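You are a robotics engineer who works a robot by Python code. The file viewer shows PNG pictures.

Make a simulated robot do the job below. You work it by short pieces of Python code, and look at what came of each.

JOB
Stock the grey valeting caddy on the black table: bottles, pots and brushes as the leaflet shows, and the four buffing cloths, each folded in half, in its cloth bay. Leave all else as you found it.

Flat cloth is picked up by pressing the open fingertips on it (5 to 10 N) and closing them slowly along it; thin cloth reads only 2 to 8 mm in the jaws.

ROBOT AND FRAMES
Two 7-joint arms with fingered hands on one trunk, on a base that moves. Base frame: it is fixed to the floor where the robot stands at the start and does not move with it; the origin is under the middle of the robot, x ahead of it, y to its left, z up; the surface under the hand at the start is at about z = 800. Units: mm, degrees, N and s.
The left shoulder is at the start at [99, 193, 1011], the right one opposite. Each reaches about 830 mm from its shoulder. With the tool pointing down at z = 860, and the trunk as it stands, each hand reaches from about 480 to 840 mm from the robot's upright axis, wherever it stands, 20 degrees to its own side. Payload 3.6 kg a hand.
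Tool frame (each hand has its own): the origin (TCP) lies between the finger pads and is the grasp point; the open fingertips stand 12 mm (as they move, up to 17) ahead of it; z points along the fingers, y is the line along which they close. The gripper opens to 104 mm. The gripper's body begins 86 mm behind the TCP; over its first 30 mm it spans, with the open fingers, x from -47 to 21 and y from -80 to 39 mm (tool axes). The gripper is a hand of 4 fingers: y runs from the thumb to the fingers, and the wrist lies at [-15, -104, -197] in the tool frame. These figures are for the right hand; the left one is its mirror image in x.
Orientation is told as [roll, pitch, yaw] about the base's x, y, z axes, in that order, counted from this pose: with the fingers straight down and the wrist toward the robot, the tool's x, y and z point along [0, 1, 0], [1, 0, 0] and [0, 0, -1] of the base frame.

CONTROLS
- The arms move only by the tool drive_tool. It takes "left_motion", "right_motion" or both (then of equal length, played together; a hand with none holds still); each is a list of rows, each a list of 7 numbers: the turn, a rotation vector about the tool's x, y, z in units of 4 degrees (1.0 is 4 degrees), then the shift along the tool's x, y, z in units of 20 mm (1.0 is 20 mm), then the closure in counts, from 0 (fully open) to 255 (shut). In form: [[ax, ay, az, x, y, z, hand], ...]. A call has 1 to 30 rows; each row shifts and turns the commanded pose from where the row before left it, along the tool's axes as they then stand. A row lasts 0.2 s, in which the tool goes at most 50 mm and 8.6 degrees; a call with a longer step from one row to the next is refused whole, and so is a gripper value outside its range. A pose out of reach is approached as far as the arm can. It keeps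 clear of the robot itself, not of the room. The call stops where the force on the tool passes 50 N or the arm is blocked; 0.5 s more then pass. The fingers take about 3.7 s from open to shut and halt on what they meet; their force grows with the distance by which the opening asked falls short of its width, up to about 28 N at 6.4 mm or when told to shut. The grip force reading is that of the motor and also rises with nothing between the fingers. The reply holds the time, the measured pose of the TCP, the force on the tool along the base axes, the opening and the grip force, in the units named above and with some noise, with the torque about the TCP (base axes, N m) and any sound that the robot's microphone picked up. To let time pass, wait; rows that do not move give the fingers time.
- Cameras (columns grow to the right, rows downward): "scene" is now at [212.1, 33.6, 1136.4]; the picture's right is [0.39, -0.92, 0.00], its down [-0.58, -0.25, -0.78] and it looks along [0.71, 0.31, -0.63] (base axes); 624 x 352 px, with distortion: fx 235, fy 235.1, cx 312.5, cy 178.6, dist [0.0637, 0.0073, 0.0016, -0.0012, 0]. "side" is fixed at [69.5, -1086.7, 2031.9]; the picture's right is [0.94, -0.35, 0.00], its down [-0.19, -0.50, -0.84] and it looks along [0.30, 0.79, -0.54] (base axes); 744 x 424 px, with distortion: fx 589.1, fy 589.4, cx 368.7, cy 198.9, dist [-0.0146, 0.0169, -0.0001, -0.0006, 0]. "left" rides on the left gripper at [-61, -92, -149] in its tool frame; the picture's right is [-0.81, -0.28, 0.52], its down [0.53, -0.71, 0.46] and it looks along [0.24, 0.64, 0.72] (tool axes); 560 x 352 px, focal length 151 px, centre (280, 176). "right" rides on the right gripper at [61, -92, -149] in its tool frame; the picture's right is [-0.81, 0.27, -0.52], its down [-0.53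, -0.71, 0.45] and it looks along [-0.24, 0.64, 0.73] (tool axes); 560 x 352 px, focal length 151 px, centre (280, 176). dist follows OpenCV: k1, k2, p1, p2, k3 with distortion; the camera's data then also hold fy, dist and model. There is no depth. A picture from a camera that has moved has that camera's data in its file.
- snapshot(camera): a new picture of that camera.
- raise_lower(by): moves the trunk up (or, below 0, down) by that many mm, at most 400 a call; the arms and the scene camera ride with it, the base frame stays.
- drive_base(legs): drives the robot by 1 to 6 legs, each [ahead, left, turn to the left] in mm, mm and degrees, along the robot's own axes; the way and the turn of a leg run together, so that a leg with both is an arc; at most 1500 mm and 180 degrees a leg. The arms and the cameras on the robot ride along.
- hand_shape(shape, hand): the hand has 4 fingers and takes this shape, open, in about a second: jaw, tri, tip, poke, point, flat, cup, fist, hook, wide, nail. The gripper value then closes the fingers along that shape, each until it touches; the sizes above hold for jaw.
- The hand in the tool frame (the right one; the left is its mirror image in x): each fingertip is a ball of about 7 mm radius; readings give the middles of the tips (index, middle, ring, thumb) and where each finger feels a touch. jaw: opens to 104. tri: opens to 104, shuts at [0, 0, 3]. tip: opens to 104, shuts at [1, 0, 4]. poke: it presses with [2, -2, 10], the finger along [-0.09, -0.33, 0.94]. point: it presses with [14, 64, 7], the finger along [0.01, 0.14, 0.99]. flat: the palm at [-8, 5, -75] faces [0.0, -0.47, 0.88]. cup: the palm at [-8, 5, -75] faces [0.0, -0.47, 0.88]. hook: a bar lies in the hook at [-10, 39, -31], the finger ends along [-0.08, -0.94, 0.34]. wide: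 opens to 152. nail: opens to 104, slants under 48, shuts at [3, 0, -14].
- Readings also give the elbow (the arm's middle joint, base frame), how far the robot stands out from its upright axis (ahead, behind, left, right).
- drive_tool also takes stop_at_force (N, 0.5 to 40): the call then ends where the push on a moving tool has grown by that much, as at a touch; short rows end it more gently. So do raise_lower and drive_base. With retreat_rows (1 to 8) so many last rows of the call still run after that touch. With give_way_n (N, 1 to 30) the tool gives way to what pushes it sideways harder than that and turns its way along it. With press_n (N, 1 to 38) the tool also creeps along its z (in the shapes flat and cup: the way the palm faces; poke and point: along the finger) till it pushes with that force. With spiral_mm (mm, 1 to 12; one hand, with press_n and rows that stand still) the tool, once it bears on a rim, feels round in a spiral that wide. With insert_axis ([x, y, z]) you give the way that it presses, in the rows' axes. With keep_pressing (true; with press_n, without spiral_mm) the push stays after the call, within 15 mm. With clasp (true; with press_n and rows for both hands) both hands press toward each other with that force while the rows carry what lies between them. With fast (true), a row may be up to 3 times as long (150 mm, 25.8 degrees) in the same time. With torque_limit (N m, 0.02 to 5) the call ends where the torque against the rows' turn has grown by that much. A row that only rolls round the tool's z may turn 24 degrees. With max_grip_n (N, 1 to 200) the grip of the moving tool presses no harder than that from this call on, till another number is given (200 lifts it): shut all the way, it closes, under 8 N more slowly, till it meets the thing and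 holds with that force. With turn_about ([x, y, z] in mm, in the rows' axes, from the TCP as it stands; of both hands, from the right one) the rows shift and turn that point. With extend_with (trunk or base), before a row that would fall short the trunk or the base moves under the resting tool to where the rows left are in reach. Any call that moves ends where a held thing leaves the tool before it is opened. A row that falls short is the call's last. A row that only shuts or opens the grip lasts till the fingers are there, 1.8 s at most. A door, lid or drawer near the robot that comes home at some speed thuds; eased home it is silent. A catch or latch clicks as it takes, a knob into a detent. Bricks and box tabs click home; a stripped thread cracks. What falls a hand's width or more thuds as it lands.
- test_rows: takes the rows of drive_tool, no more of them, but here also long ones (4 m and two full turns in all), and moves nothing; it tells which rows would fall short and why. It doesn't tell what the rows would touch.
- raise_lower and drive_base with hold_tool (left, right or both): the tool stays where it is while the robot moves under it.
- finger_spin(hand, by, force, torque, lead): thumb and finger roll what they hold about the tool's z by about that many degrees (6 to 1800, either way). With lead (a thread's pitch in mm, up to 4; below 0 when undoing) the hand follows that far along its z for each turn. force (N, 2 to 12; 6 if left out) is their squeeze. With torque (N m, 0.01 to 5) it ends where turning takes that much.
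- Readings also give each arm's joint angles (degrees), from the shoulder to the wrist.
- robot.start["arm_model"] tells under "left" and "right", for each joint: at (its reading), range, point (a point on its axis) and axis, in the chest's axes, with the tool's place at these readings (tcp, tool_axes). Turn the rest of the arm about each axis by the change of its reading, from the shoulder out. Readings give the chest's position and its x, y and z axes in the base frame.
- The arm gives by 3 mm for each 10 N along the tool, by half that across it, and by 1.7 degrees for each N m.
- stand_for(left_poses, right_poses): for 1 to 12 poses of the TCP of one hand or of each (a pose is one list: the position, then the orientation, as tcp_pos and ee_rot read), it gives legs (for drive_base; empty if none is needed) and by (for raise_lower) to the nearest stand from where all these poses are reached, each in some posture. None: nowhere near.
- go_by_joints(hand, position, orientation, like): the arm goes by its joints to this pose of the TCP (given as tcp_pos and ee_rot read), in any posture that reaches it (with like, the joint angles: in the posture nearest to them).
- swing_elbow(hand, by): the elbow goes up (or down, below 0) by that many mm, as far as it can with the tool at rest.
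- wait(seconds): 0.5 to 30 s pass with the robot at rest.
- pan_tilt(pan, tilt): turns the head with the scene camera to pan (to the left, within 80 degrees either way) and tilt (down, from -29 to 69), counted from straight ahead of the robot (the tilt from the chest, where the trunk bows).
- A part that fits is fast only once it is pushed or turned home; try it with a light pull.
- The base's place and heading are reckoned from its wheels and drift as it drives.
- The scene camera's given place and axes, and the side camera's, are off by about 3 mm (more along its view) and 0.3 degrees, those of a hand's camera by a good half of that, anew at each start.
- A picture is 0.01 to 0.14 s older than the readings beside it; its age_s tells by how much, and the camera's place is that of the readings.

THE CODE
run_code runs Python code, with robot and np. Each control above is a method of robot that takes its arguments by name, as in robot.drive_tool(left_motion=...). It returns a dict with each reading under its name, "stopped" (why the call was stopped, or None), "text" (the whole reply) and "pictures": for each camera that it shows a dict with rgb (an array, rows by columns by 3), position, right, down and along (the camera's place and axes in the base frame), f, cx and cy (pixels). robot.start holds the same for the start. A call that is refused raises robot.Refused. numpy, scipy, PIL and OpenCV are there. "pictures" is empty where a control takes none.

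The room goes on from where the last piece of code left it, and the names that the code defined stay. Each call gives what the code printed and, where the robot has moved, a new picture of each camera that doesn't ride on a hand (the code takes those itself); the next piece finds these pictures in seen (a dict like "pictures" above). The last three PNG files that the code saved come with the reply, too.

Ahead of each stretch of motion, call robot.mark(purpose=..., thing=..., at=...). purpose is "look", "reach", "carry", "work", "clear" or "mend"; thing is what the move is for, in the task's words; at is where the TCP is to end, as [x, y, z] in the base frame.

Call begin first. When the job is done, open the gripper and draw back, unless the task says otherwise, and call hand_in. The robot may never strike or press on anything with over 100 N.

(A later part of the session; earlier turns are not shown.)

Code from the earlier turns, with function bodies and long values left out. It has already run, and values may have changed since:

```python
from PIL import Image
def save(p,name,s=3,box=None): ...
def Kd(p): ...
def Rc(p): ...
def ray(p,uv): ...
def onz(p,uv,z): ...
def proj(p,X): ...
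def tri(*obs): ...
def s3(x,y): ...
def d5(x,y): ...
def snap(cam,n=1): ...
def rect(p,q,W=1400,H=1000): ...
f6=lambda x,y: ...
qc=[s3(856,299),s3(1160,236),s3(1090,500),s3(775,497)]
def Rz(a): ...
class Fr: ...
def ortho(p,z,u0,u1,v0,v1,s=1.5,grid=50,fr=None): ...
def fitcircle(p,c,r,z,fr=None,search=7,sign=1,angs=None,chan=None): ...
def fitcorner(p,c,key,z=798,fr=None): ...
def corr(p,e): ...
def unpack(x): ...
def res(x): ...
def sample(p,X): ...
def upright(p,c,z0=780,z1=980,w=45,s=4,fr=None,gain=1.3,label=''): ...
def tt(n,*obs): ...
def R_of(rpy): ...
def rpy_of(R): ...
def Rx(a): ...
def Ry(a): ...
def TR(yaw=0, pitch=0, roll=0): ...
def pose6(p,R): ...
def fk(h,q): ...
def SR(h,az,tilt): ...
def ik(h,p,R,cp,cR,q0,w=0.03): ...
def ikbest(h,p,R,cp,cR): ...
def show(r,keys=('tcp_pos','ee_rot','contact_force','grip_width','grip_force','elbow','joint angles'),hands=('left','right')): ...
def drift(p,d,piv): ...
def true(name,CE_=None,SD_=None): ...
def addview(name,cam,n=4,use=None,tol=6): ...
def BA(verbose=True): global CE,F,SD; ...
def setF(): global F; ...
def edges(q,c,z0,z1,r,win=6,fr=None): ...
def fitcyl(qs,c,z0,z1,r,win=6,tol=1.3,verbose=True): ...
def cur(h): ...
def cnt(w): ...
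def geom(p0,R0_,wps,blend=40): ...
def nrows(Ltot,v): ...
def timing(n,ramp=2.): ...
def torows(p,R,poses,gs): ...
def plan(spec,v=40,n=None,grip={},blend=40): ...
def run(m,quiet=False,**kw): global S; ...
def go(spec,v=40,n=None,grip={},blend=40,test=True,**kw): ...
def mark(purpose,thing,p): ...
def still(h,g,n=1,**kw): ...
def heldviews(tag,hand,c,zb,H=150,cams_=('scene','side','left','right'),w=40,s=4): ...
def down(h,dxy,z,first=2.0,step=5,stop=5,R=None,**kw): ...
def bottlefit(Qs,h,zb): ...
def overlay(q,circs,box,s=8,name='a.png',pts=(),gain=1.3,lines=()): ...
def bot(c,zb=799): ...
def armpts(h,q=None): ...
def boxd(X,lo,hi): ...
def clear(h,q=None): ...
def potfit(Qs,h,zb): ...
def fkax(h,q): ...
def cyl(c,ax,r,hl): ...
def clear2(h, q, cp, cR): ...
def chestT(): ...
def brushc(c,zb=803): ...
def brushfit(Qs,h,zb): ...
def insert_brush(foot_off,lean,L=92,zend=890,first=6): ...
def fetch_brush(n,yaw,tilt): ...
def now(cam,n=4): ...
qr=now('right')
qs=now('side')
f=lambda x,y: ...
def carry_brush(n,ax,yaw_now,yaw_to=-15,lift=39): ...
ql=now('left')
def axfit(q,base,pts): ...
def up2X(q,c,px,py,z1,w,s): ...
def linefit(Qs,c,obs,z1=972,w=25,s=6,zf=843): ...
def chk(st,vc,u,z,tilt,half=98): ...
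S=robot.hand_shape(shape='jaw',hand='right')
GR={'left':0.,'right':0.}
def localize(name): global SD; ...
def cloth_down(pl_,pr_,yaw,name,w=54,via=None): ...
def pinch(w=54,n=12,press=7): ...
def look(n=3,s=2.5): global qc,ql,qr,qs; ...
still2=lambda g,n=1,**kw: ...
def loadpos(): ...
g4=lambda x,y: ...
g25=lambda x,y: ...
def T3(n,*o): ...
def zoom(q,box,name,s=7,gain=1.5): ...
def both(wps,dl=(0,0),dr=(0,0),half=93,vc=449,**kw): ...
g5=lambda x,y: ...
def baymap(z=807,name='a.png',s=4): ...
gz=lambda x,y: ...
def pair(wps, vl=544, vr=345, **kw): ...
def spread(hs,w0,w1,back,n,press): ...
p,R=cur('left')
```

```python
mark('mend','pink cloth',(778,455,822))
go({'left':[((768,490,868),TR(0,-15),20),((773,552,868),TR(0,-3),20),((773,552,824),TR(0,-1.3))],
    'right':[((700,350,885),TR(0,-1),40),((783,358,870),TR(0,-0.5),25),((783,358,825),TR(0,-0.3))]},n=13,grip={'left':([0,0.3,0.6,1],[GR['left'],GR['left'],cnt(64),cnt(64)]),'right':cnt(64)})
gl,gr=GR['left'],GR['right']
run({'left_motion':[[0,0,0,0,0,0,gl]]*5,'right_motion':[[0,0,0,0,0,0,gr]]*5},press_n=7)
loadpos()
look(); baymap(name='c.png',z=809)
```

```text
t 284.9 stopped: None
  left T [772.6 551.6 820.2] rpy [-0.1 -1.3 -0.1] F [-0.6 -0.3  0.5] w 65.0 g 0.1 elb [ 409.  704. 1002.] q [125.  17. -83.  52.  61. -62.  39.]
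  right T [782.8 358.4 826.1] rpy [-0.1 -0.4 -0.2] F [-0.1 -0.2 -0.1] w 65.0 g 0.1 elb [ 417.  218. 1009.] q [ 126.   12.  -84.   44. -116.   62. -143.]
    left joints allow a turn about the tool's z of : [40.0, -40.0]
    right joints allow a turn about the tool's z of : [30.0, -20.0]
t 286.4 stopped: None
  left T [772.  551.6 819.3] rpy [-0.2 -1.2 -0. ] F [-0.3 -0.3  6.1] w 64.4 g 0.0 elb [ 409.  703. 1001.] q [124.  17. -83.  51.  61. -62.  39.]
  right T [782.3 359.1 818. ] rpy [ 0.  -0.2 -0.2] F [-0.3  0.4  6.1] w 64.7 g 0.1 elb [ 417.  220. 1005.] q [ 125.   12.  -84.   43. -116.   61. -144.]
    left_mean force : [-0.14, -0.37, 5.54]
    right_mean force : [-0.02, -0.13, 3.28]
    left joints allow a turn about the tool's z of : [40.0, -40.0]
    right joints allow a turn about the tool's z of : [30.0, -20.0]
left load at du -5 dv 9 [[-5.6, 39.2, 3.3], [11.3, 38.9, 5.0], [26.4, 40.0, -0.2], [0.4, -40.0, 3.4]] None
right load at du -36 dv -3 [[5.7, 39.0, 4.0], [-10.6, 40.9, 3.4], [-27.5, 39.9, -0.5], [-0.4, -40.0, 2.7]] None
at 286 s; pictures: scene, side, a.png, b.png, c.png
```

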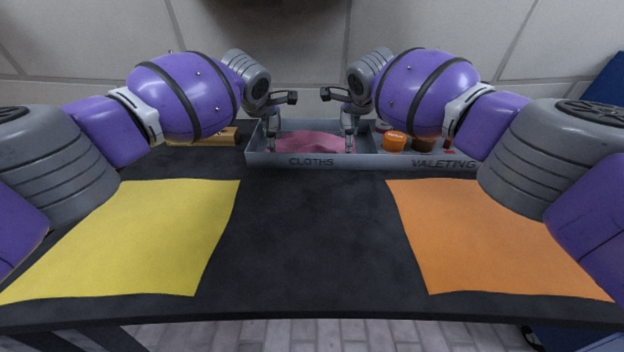

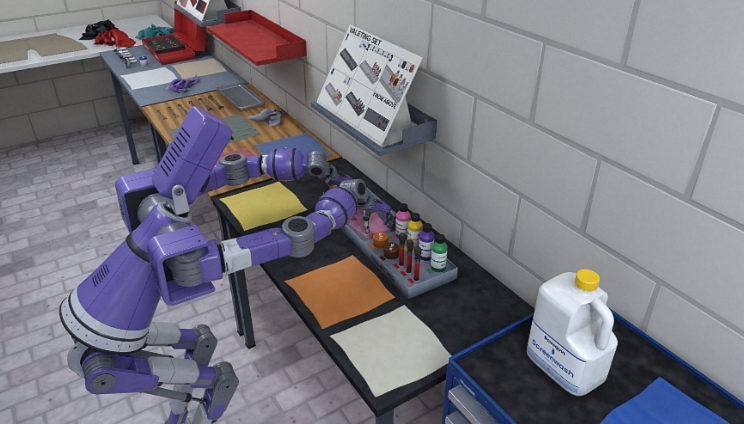

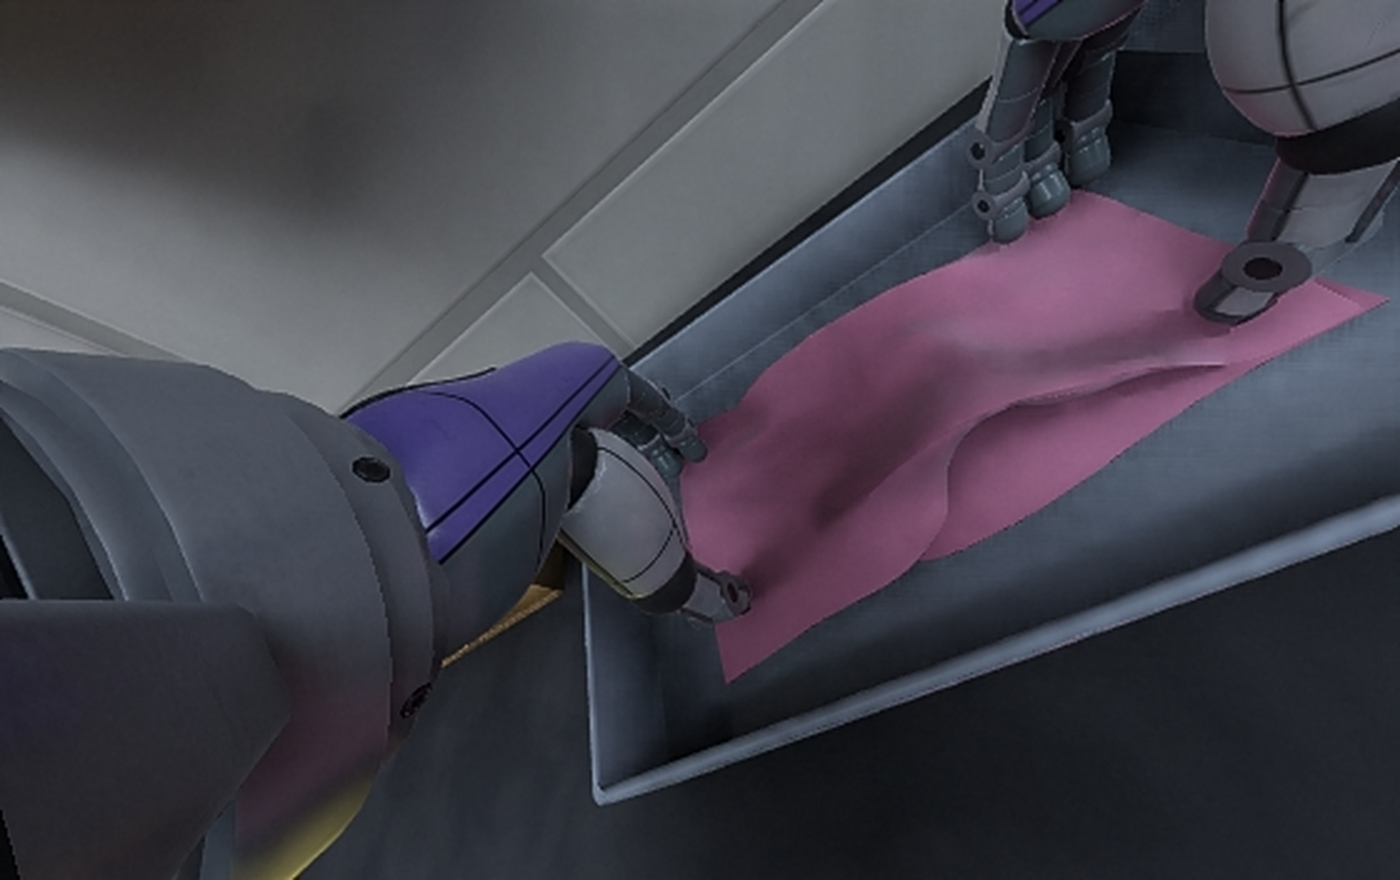

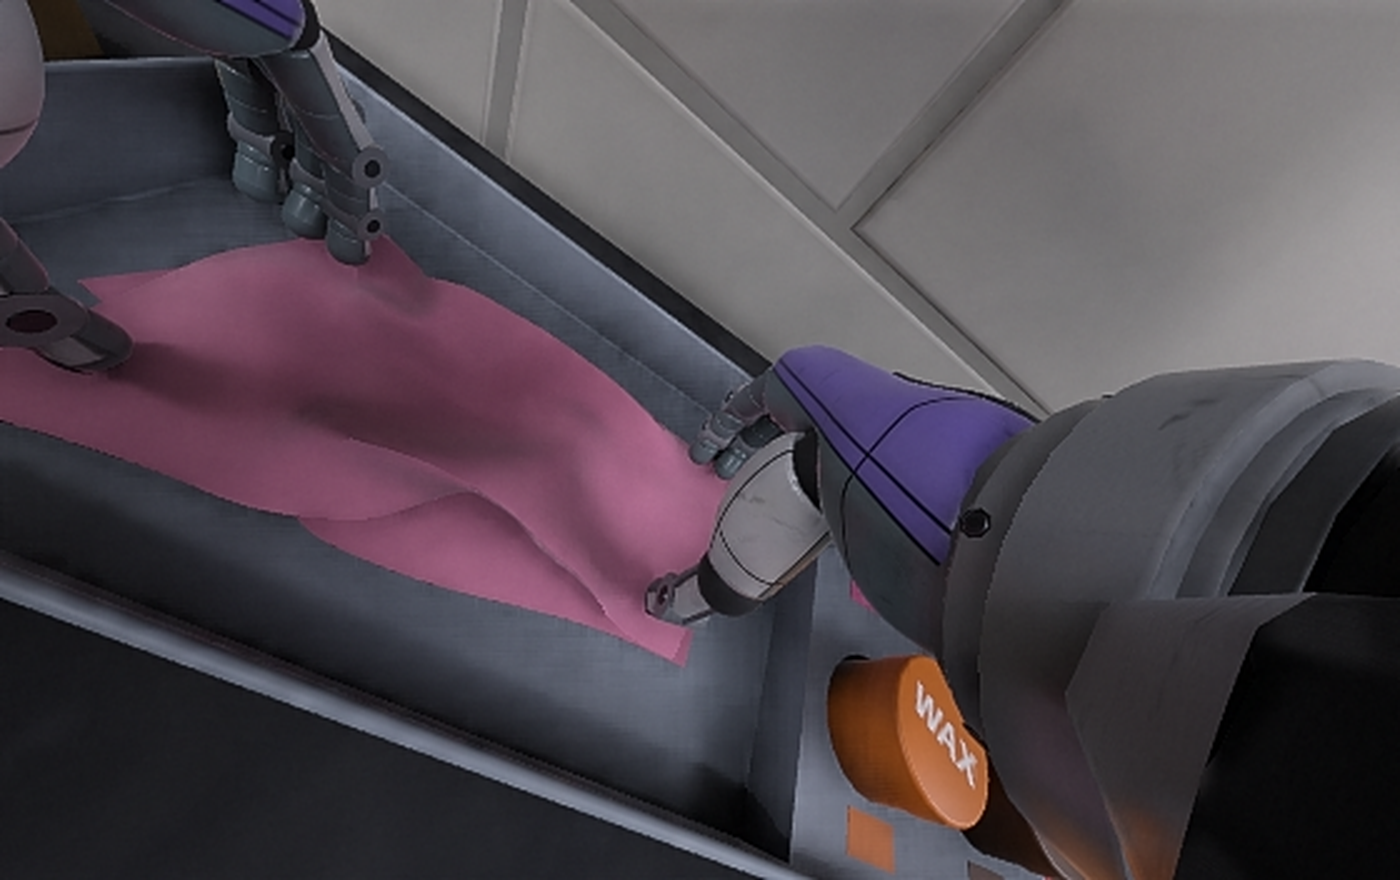

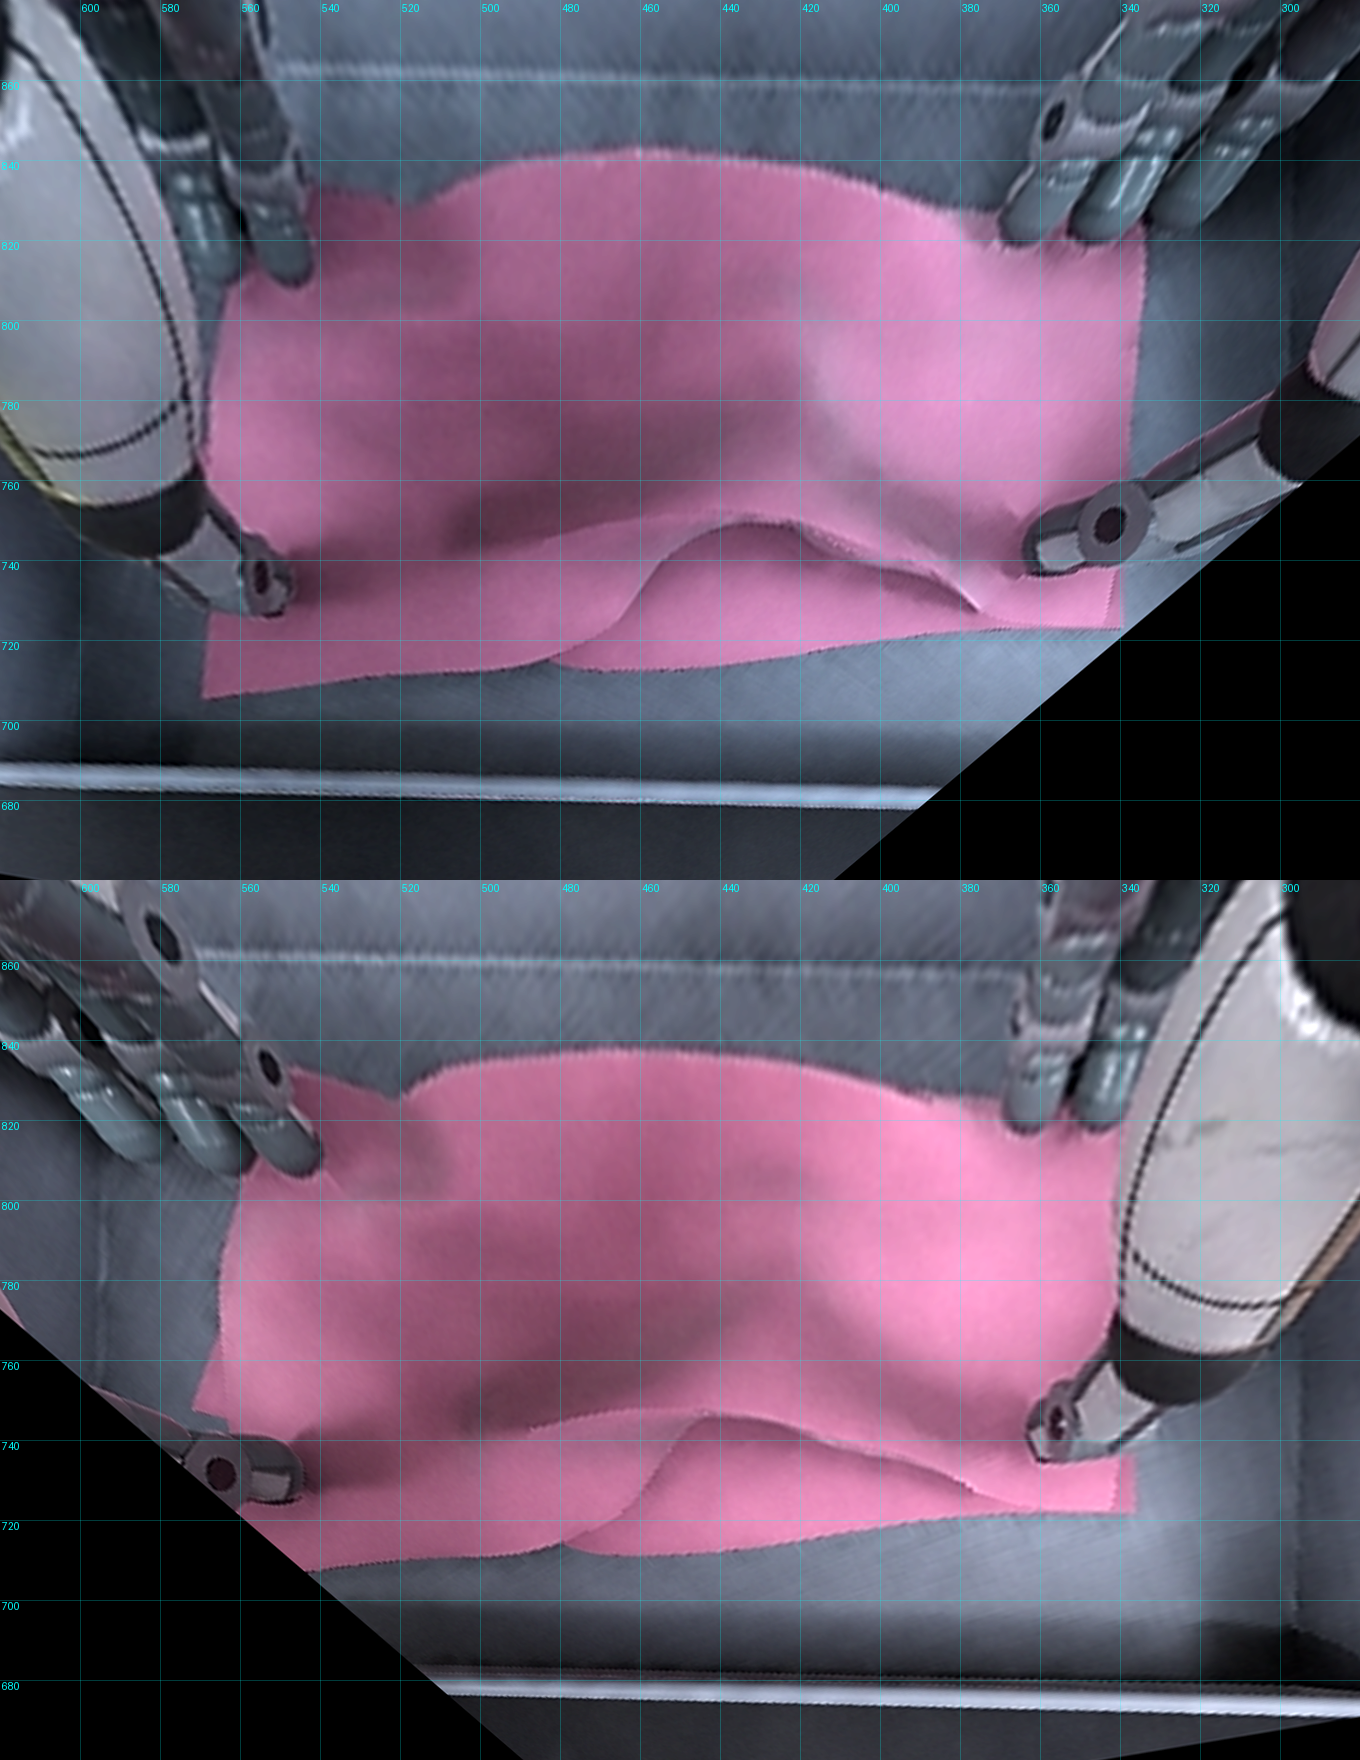

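```python
p,R=cur('left');pr_,Rr_=cur('right')
go({'left':[(p+np.array([0,-2,7]),R,3),(p+np.array([0,-7,7]),R,3),(p+np.array([0,-7,1]),R)],'right':[(pr_,TR(0,0.8))]},n=5,quiet=True)
gl,gr=GR['left'],GR['right']
run({'left_motion':[[0,0,0,0,0,0,gl]]*4,'right_motion':[[0,0,0,0,0,0,gr]]*4},press_n=7)
loadpos()
def pinch(dl,dr,n=11,press=7,extra=3):
    m={}
    for h,d in(('left',dl),('right',dr)):
        if d is None: continue
        m[h+'_motion']=[[0,0,0,0,d/n/20,0,255.]]*n+[[0,0,0,0,0,0,255.]]*extra
    return run(m,press_n=press)
mark('mend','pink cloth',(776,452,819))
pinch(-24,22)
loadpos()
look()
```

```text
t 289.4 stopped: None
  left T [771.8 544.9 819.3] rpy [-0.2 -1.2 -0.1] F [0.  0.2 7.8] w 63.2 g 0.1 elb [ 410.  699. 1001.] q [124.  16. -83.  51.  61. -62.  39.]
  right T [783.2 359.1 817.8] rpy [0.2 0.3 0.2] F [2.7 0.1 7.3] w 42.0 g 0.2 elb [ 417.  224. 1005.] q [ 125.   11.  -84.   41. -116.   61. -145.]
    left_mean force : [-0.37, 0.2, 6.77]
    right_mean force : [1.74, 0.25, 6.42]
    left joints allow a turn about the tool's z of : [40.0, -40.0]
    right joints allow a turn about the tool's z of : [30.0, -10.0]
left load at du -21 dv 7 [[-5.6, 39.2, 3.3], [11.3, 38.9, 5.0], [26.4, 40.0, -0.2], [0.4, -40.0, 3.4]] None
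right load at du -7 dv -6 [[5.4, 28.0, 2.9], [-11.0, 28.9, 4.2], [-27.6, 22.1, -0.3], [0.4, -27.0, 3.1]] None
t 292.8 stopped: None
  left T [747.3 544.  820.5] rpy [-0.2 -1.6 -0.1] F [-1.  -0.7  8.1] w 0.0 g 18.9 elb [403. 727. 998.] q [124.  21. -83.  63.  58. -65.  46.]
  right T [802.5 358.6 818.5] rpy [0.2 0.5 0.1] F [-4.3 -1.1  8.5] w 5.5 g 28.6 elb [ 416.  294. 1013.] q [ 126.   -2.  -80.   14. -110.   56. -161.]
    left_mean force : [0.5, -0.1, 8.13]
    right_mean force : [-4.71, -1.62, 7.82]
    left joints allow a turn about the tool's z of : [60.0, -60.0]
    right joints allow a turn about the tool's z of : [0.0, 0.0]
left load at du 5 dv 8 [[-5.9, 10.0, 4.3], [10.7, 3.6, 4.8], [26.5, 0.2, 1.3], [0.0, -11.0, 4.2]] None
right load at du -3 dv 3 [[8.5, 9.1, 3.3], [-10.1, 9.0, 3.8], [-28.3, 4.1, -0.5], [3.5, -6.3, 0.9]] None
at 293 s; pictures: scene, side, a.png, b.png
```

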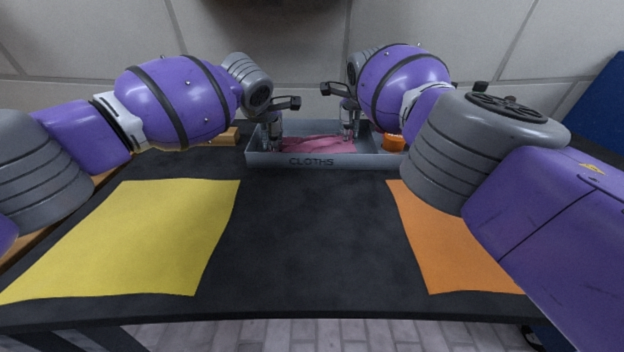

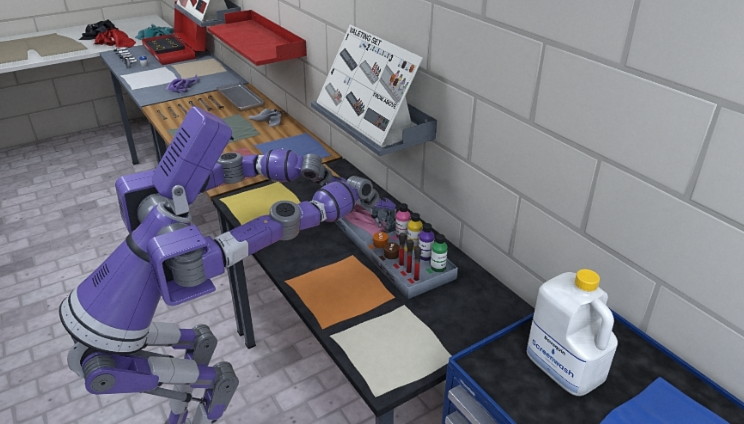

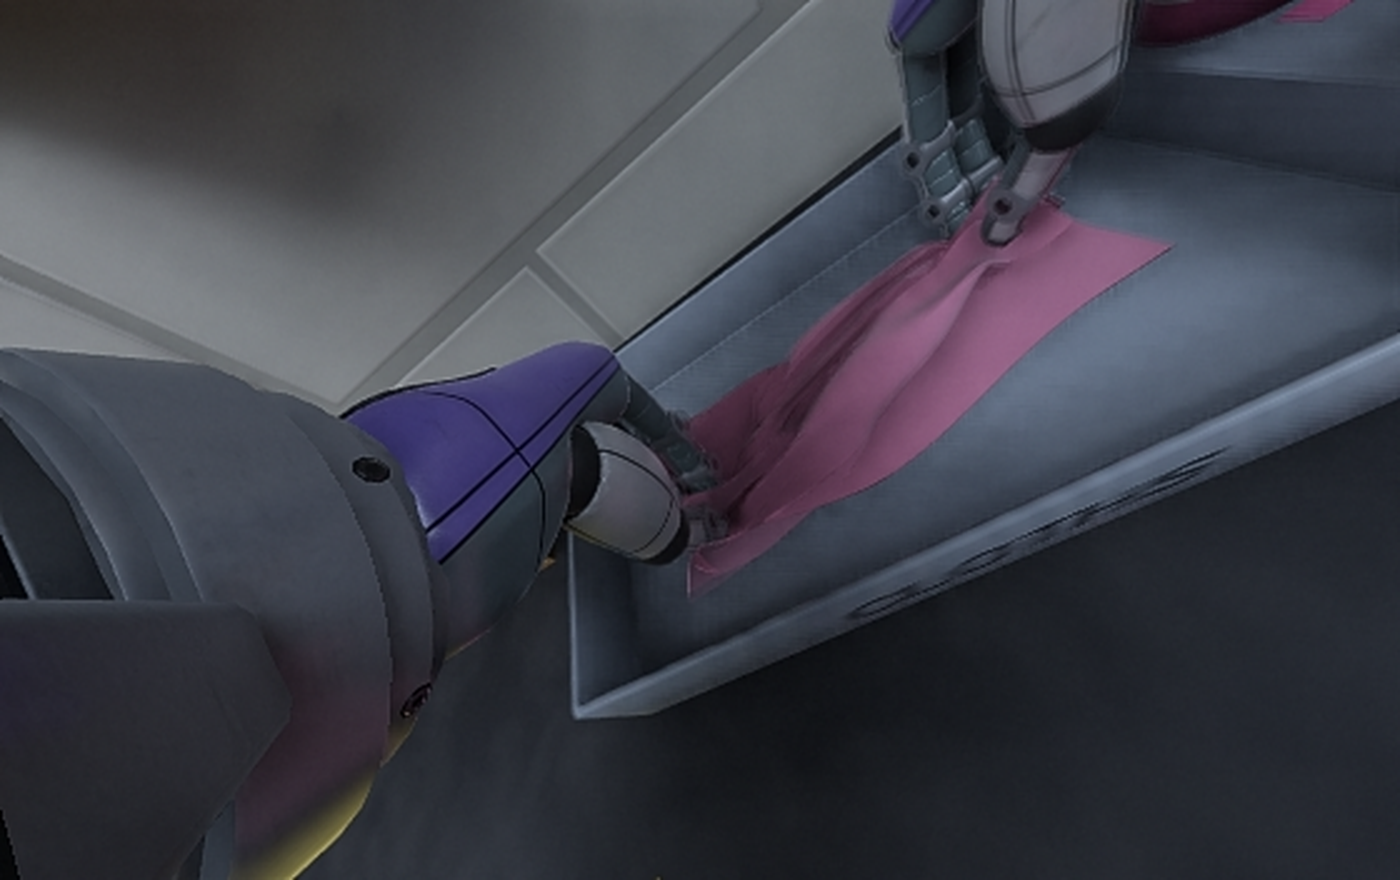

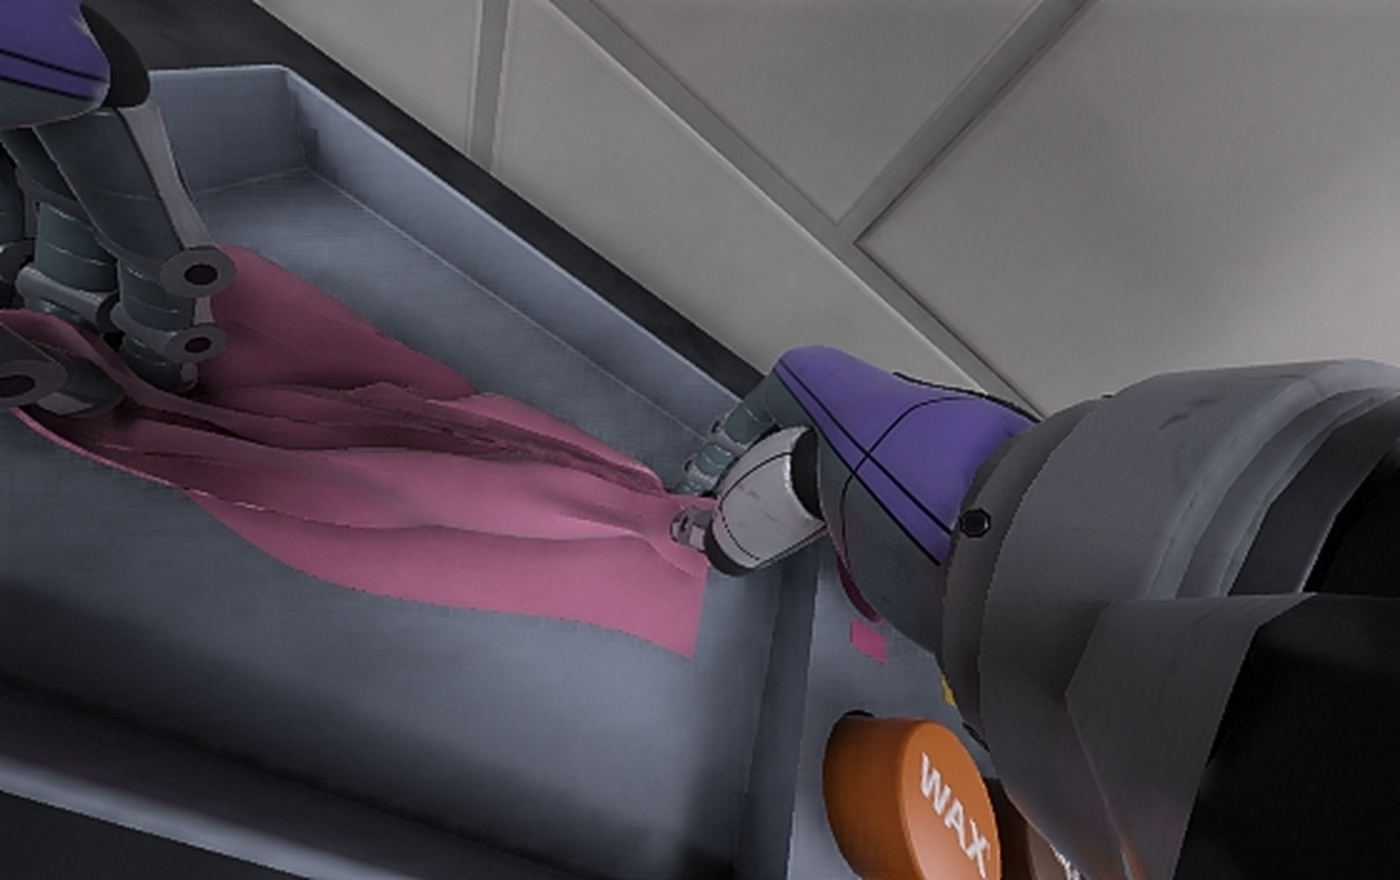

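```python
mark('mend','pink cloth',(700,449,1005))
go({'left':[((748,545,850),TR(0,-2),15),((745,545,900),TR(0,-6),40),((700,545,1008),TR(0,-10))],'right':[((797,358,850),TR(0,-2),15),((765,355,900),TR(0,-6),40),((700,350,1008),TR(0,-10))]},v=20)
print(S['left_fingertips'],S['right_fingertips'])
import time; time.sleep(1.0)
look()
zoom(qc,(212,0,412,180),'c.png',5,1.3)
```

```text
t 296.8 stopped: None
  left T [ 701.8  545.3 1003.1] rpy [  0.2 -10.   -0. ] F [-0.7 -0.4 -0.2] w 0.0 g 27.1 elb [ 384.  761. 1076.] q [139.  28. -77.  80.  60. -81.  50.]
  right T [ 702.7  350.1 1003.8] rpy [-0.3 -9.6  0.2] F [-0.3  0.2 -0.4] w 0.0 g 27.8 elb [ 382.  131. 1093.] q [ 143.   29.  -83.   80. -116.   78. -128.]
    left joints allow a turn about the tool's z of : [80.0, -80.0]
    right joints allow a turn about the tool's z of : [80.0, -30.0]
[[-6.9, 7.0, 4.2], [11.6, 0.3, 4.1], [26.7, 0.4, 0.2], [-0.4, -5.0, 3.0]] [[6.2, 7.9, 3.4], [-12.0, 7.3, 3.5], [-27.5, 1.4, 0.5], [0.8, -6.6, 1.2]]
at 297 s; pictures: scene, side, a.png, b.png, c.png
```

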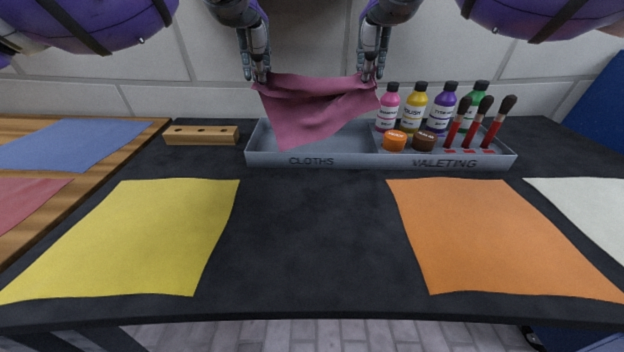

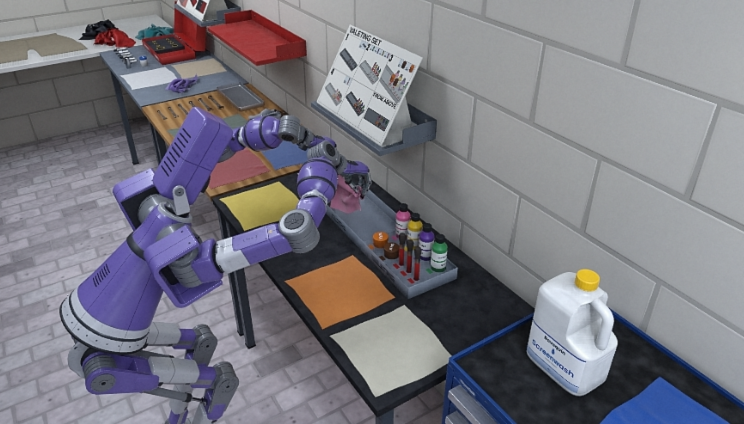

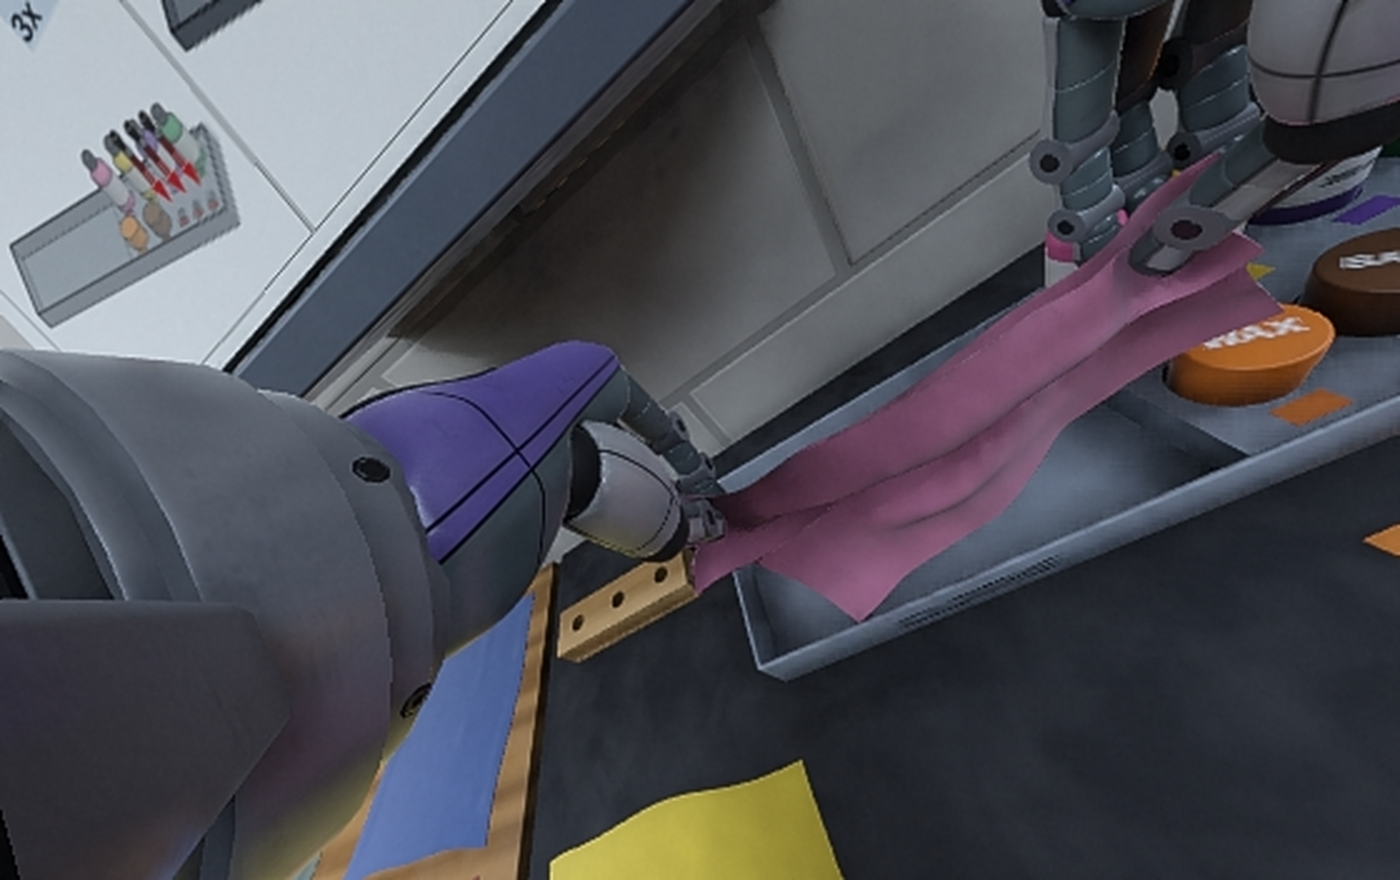

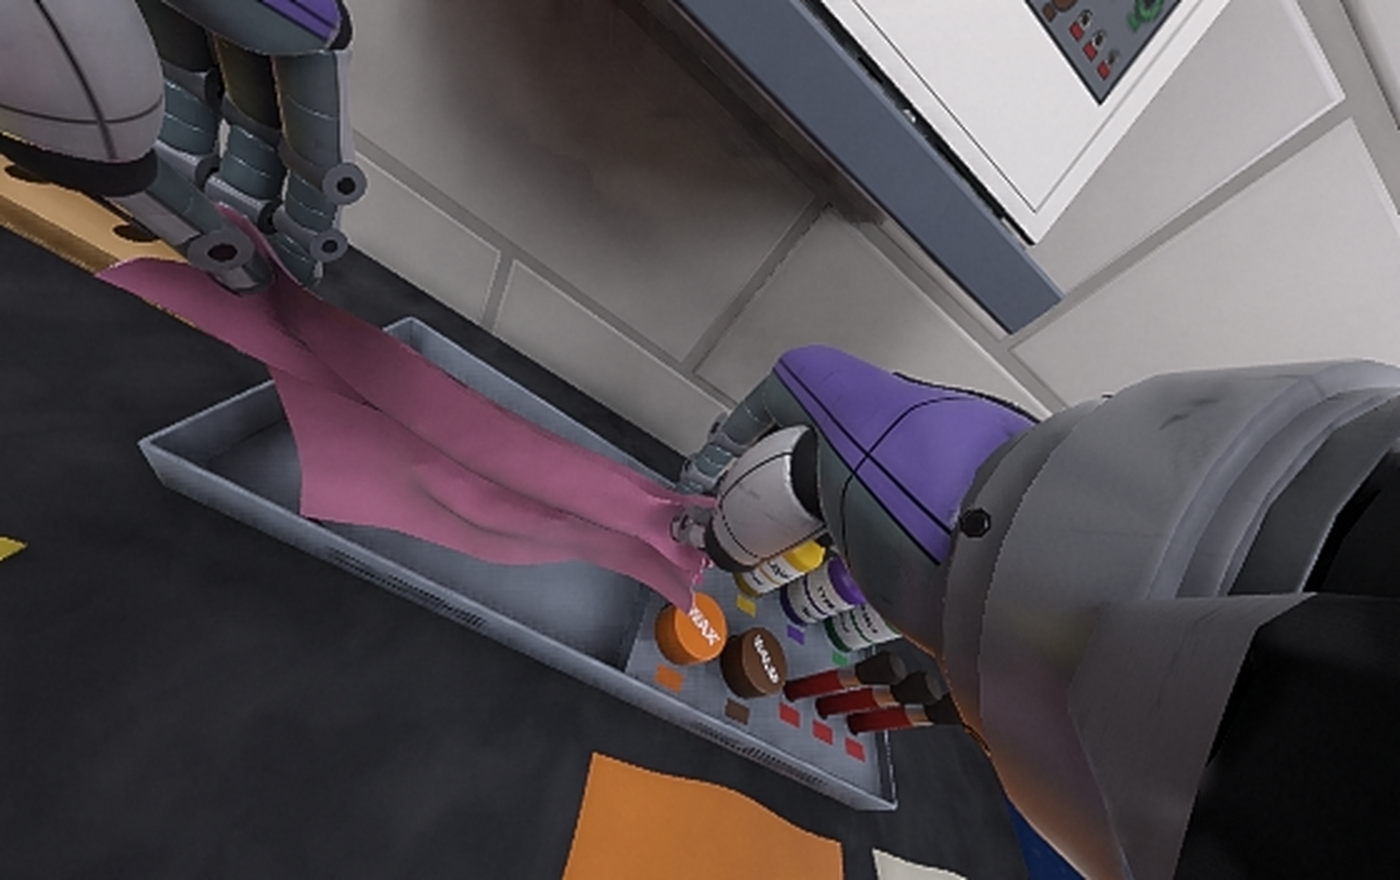

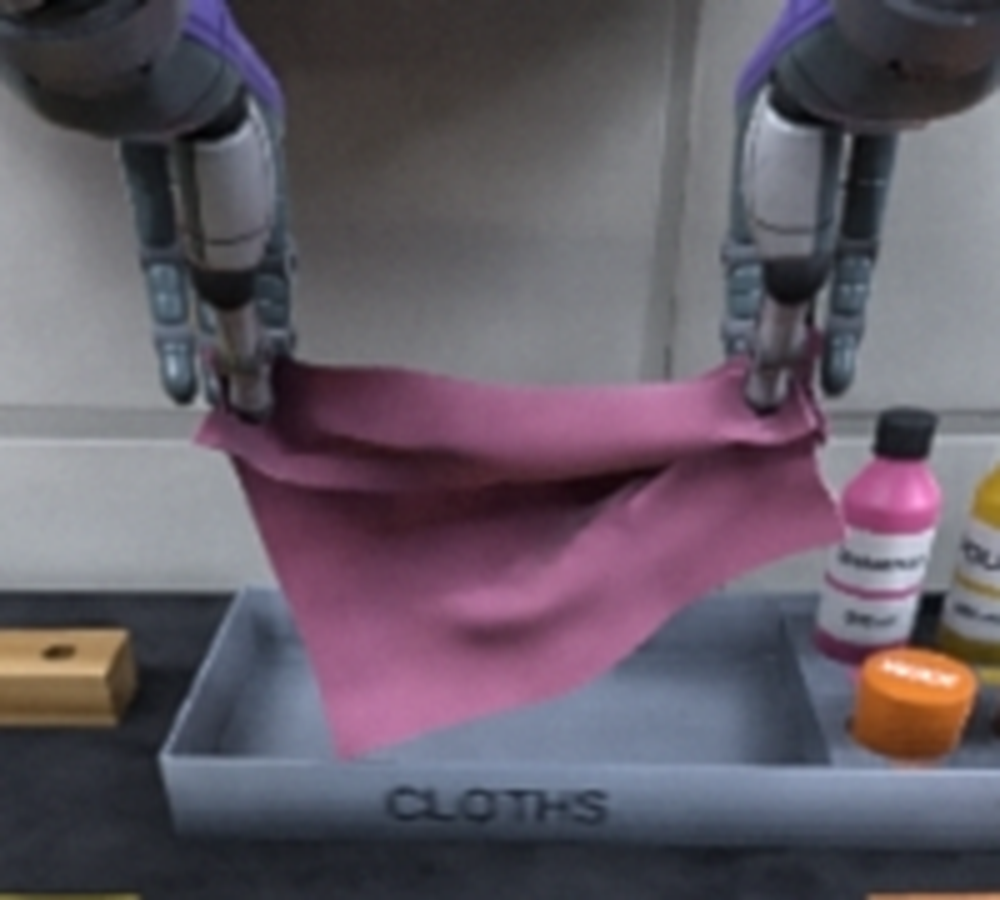

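```python
T3('BL',(ql,g25(861,622)),(qr,g25(302,517)),(qc,gz(340,759)))
T3('BR',(ql,g25(1284,312)),(qr,g25(688,612)),(qc,gz(846,540)))
T3('TL',(ql,g25(696,594)),(qr,g25(95,275)),(qc,gz(194,440)))
T3('TR',(ql,g25(1262,246)),(qc,gz(826,440)))
T3('crestL',(qr,g25(219,205)),(qc,gz(206,352)))
zoom(qs,(300,140,420,240),'a.png',8,1.2)
A=Image.fromarray(ql['rgb']).crop((400,30,540,170)).resize((840,840),Image.BICUBIC)
Image.fromarray(np.clip(np.array(A)*1.5,0,255).astype(np.uint8)).save('b.png')
```

```text
BL [685.  524.5 841.4] [array([0.5, 0.1]), array([-0.5, -0.9]), array([0.2, 0.2])]
BR [687.2 310.6 945.3] [array([-0.8, -0.1]), array([-0.6,  0.2]), array([ 0.4, -0.2])]
TL [674.3 564.9 987.5] [array([ 0.8, -0. ]), array([-0.4, -1.1]), array([-0.2,  0. ])]
TR [690.5 325.1 983.5] [array([-0.7,  0.9]), array([ 0.3, -0.3])]
crestL [ 709.3  562.6 1007.7] [array([-1.2, -1.7]), array([0.5, 0.6])]
at 297 s; pictures: a.png, b.png
```

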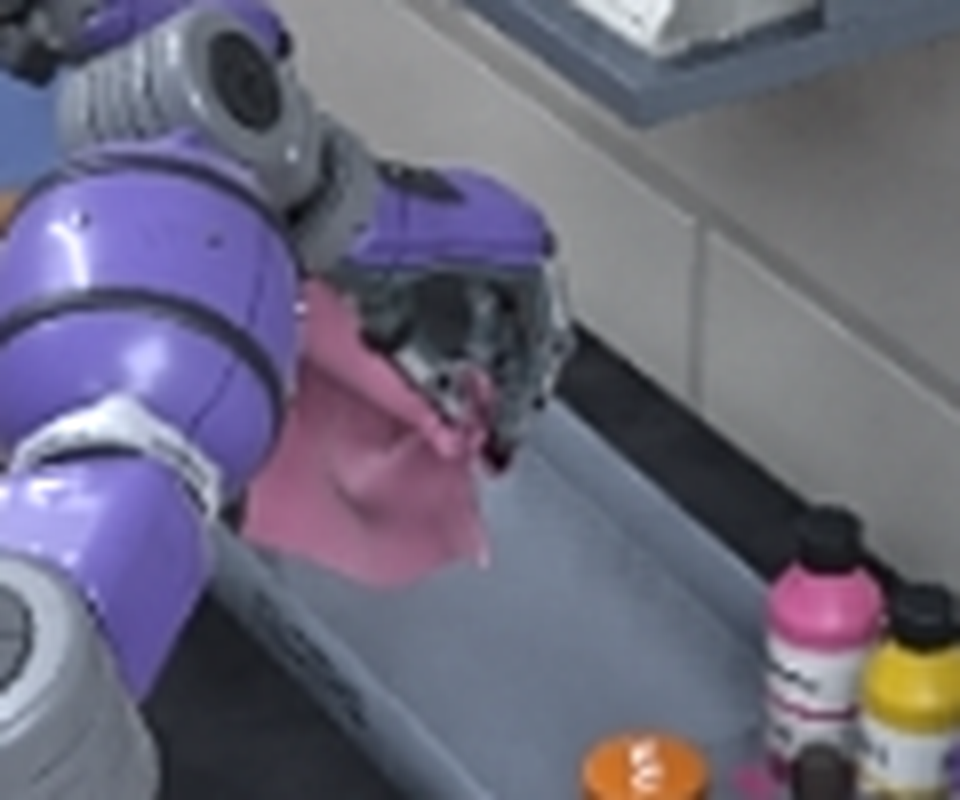

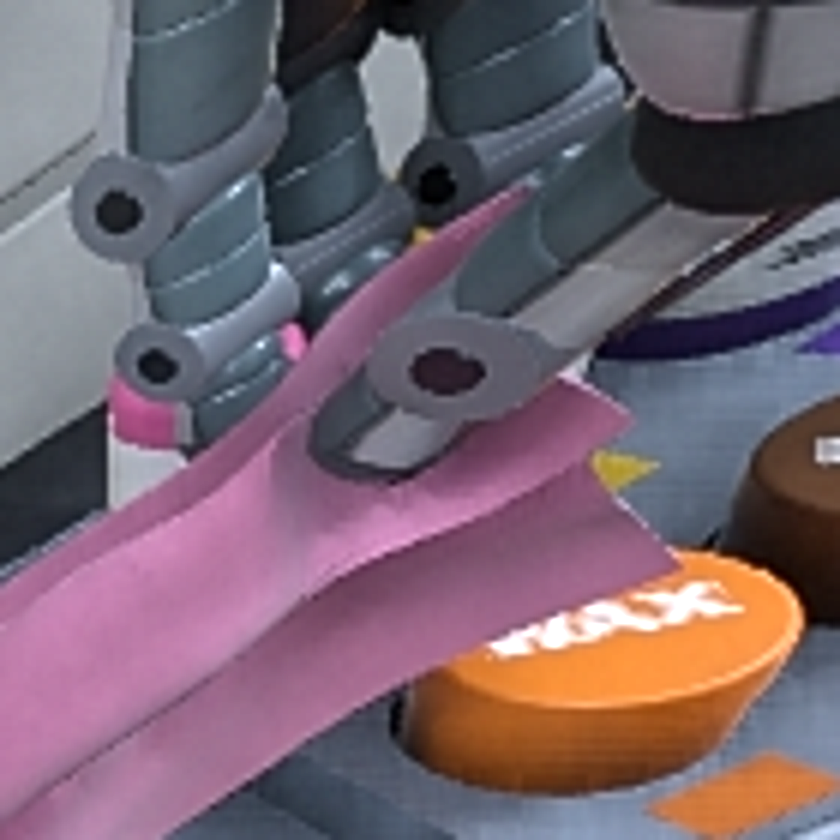

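```python
mark('mend','pink cloth',(728,455,945))
go({'left':[((728,548,982),TR(0,-10))],'right':[((728,362,902),TR(0,-10))]},v=14)
time.sleep(1.0)
look()
zoom(qc,(212,0,412,180),'c.png',5,1.3)
```

```text
t 299.5 stopped: None
  left T [728.1 547.5 980.5] rpy [  0.3 -10.   -0. ] F [-0.7 -1.9 -1.1] w 0.0 g 28.3 elb [ 390.  750. 1068.] q [137.  26. -79.  74.  60. -76.  48.]
  right T [729.2 362.8 902.2] rpy [  0.3 -10.1   0.1] F [-0.3  1.8  0.4] w 0.0 g 27.6 elb [ 395.  136. 1043.] q [ 133.   28.  -87.   79. -124.   68. -122.]
    left joints allow a turn about the tool's z of : [70.0, -70.0]
    right joints allow a turn about the tool's z of : [80.0, -30.0]
at 300 s; pictures: scene, side, a.png, b.png, c.png
```

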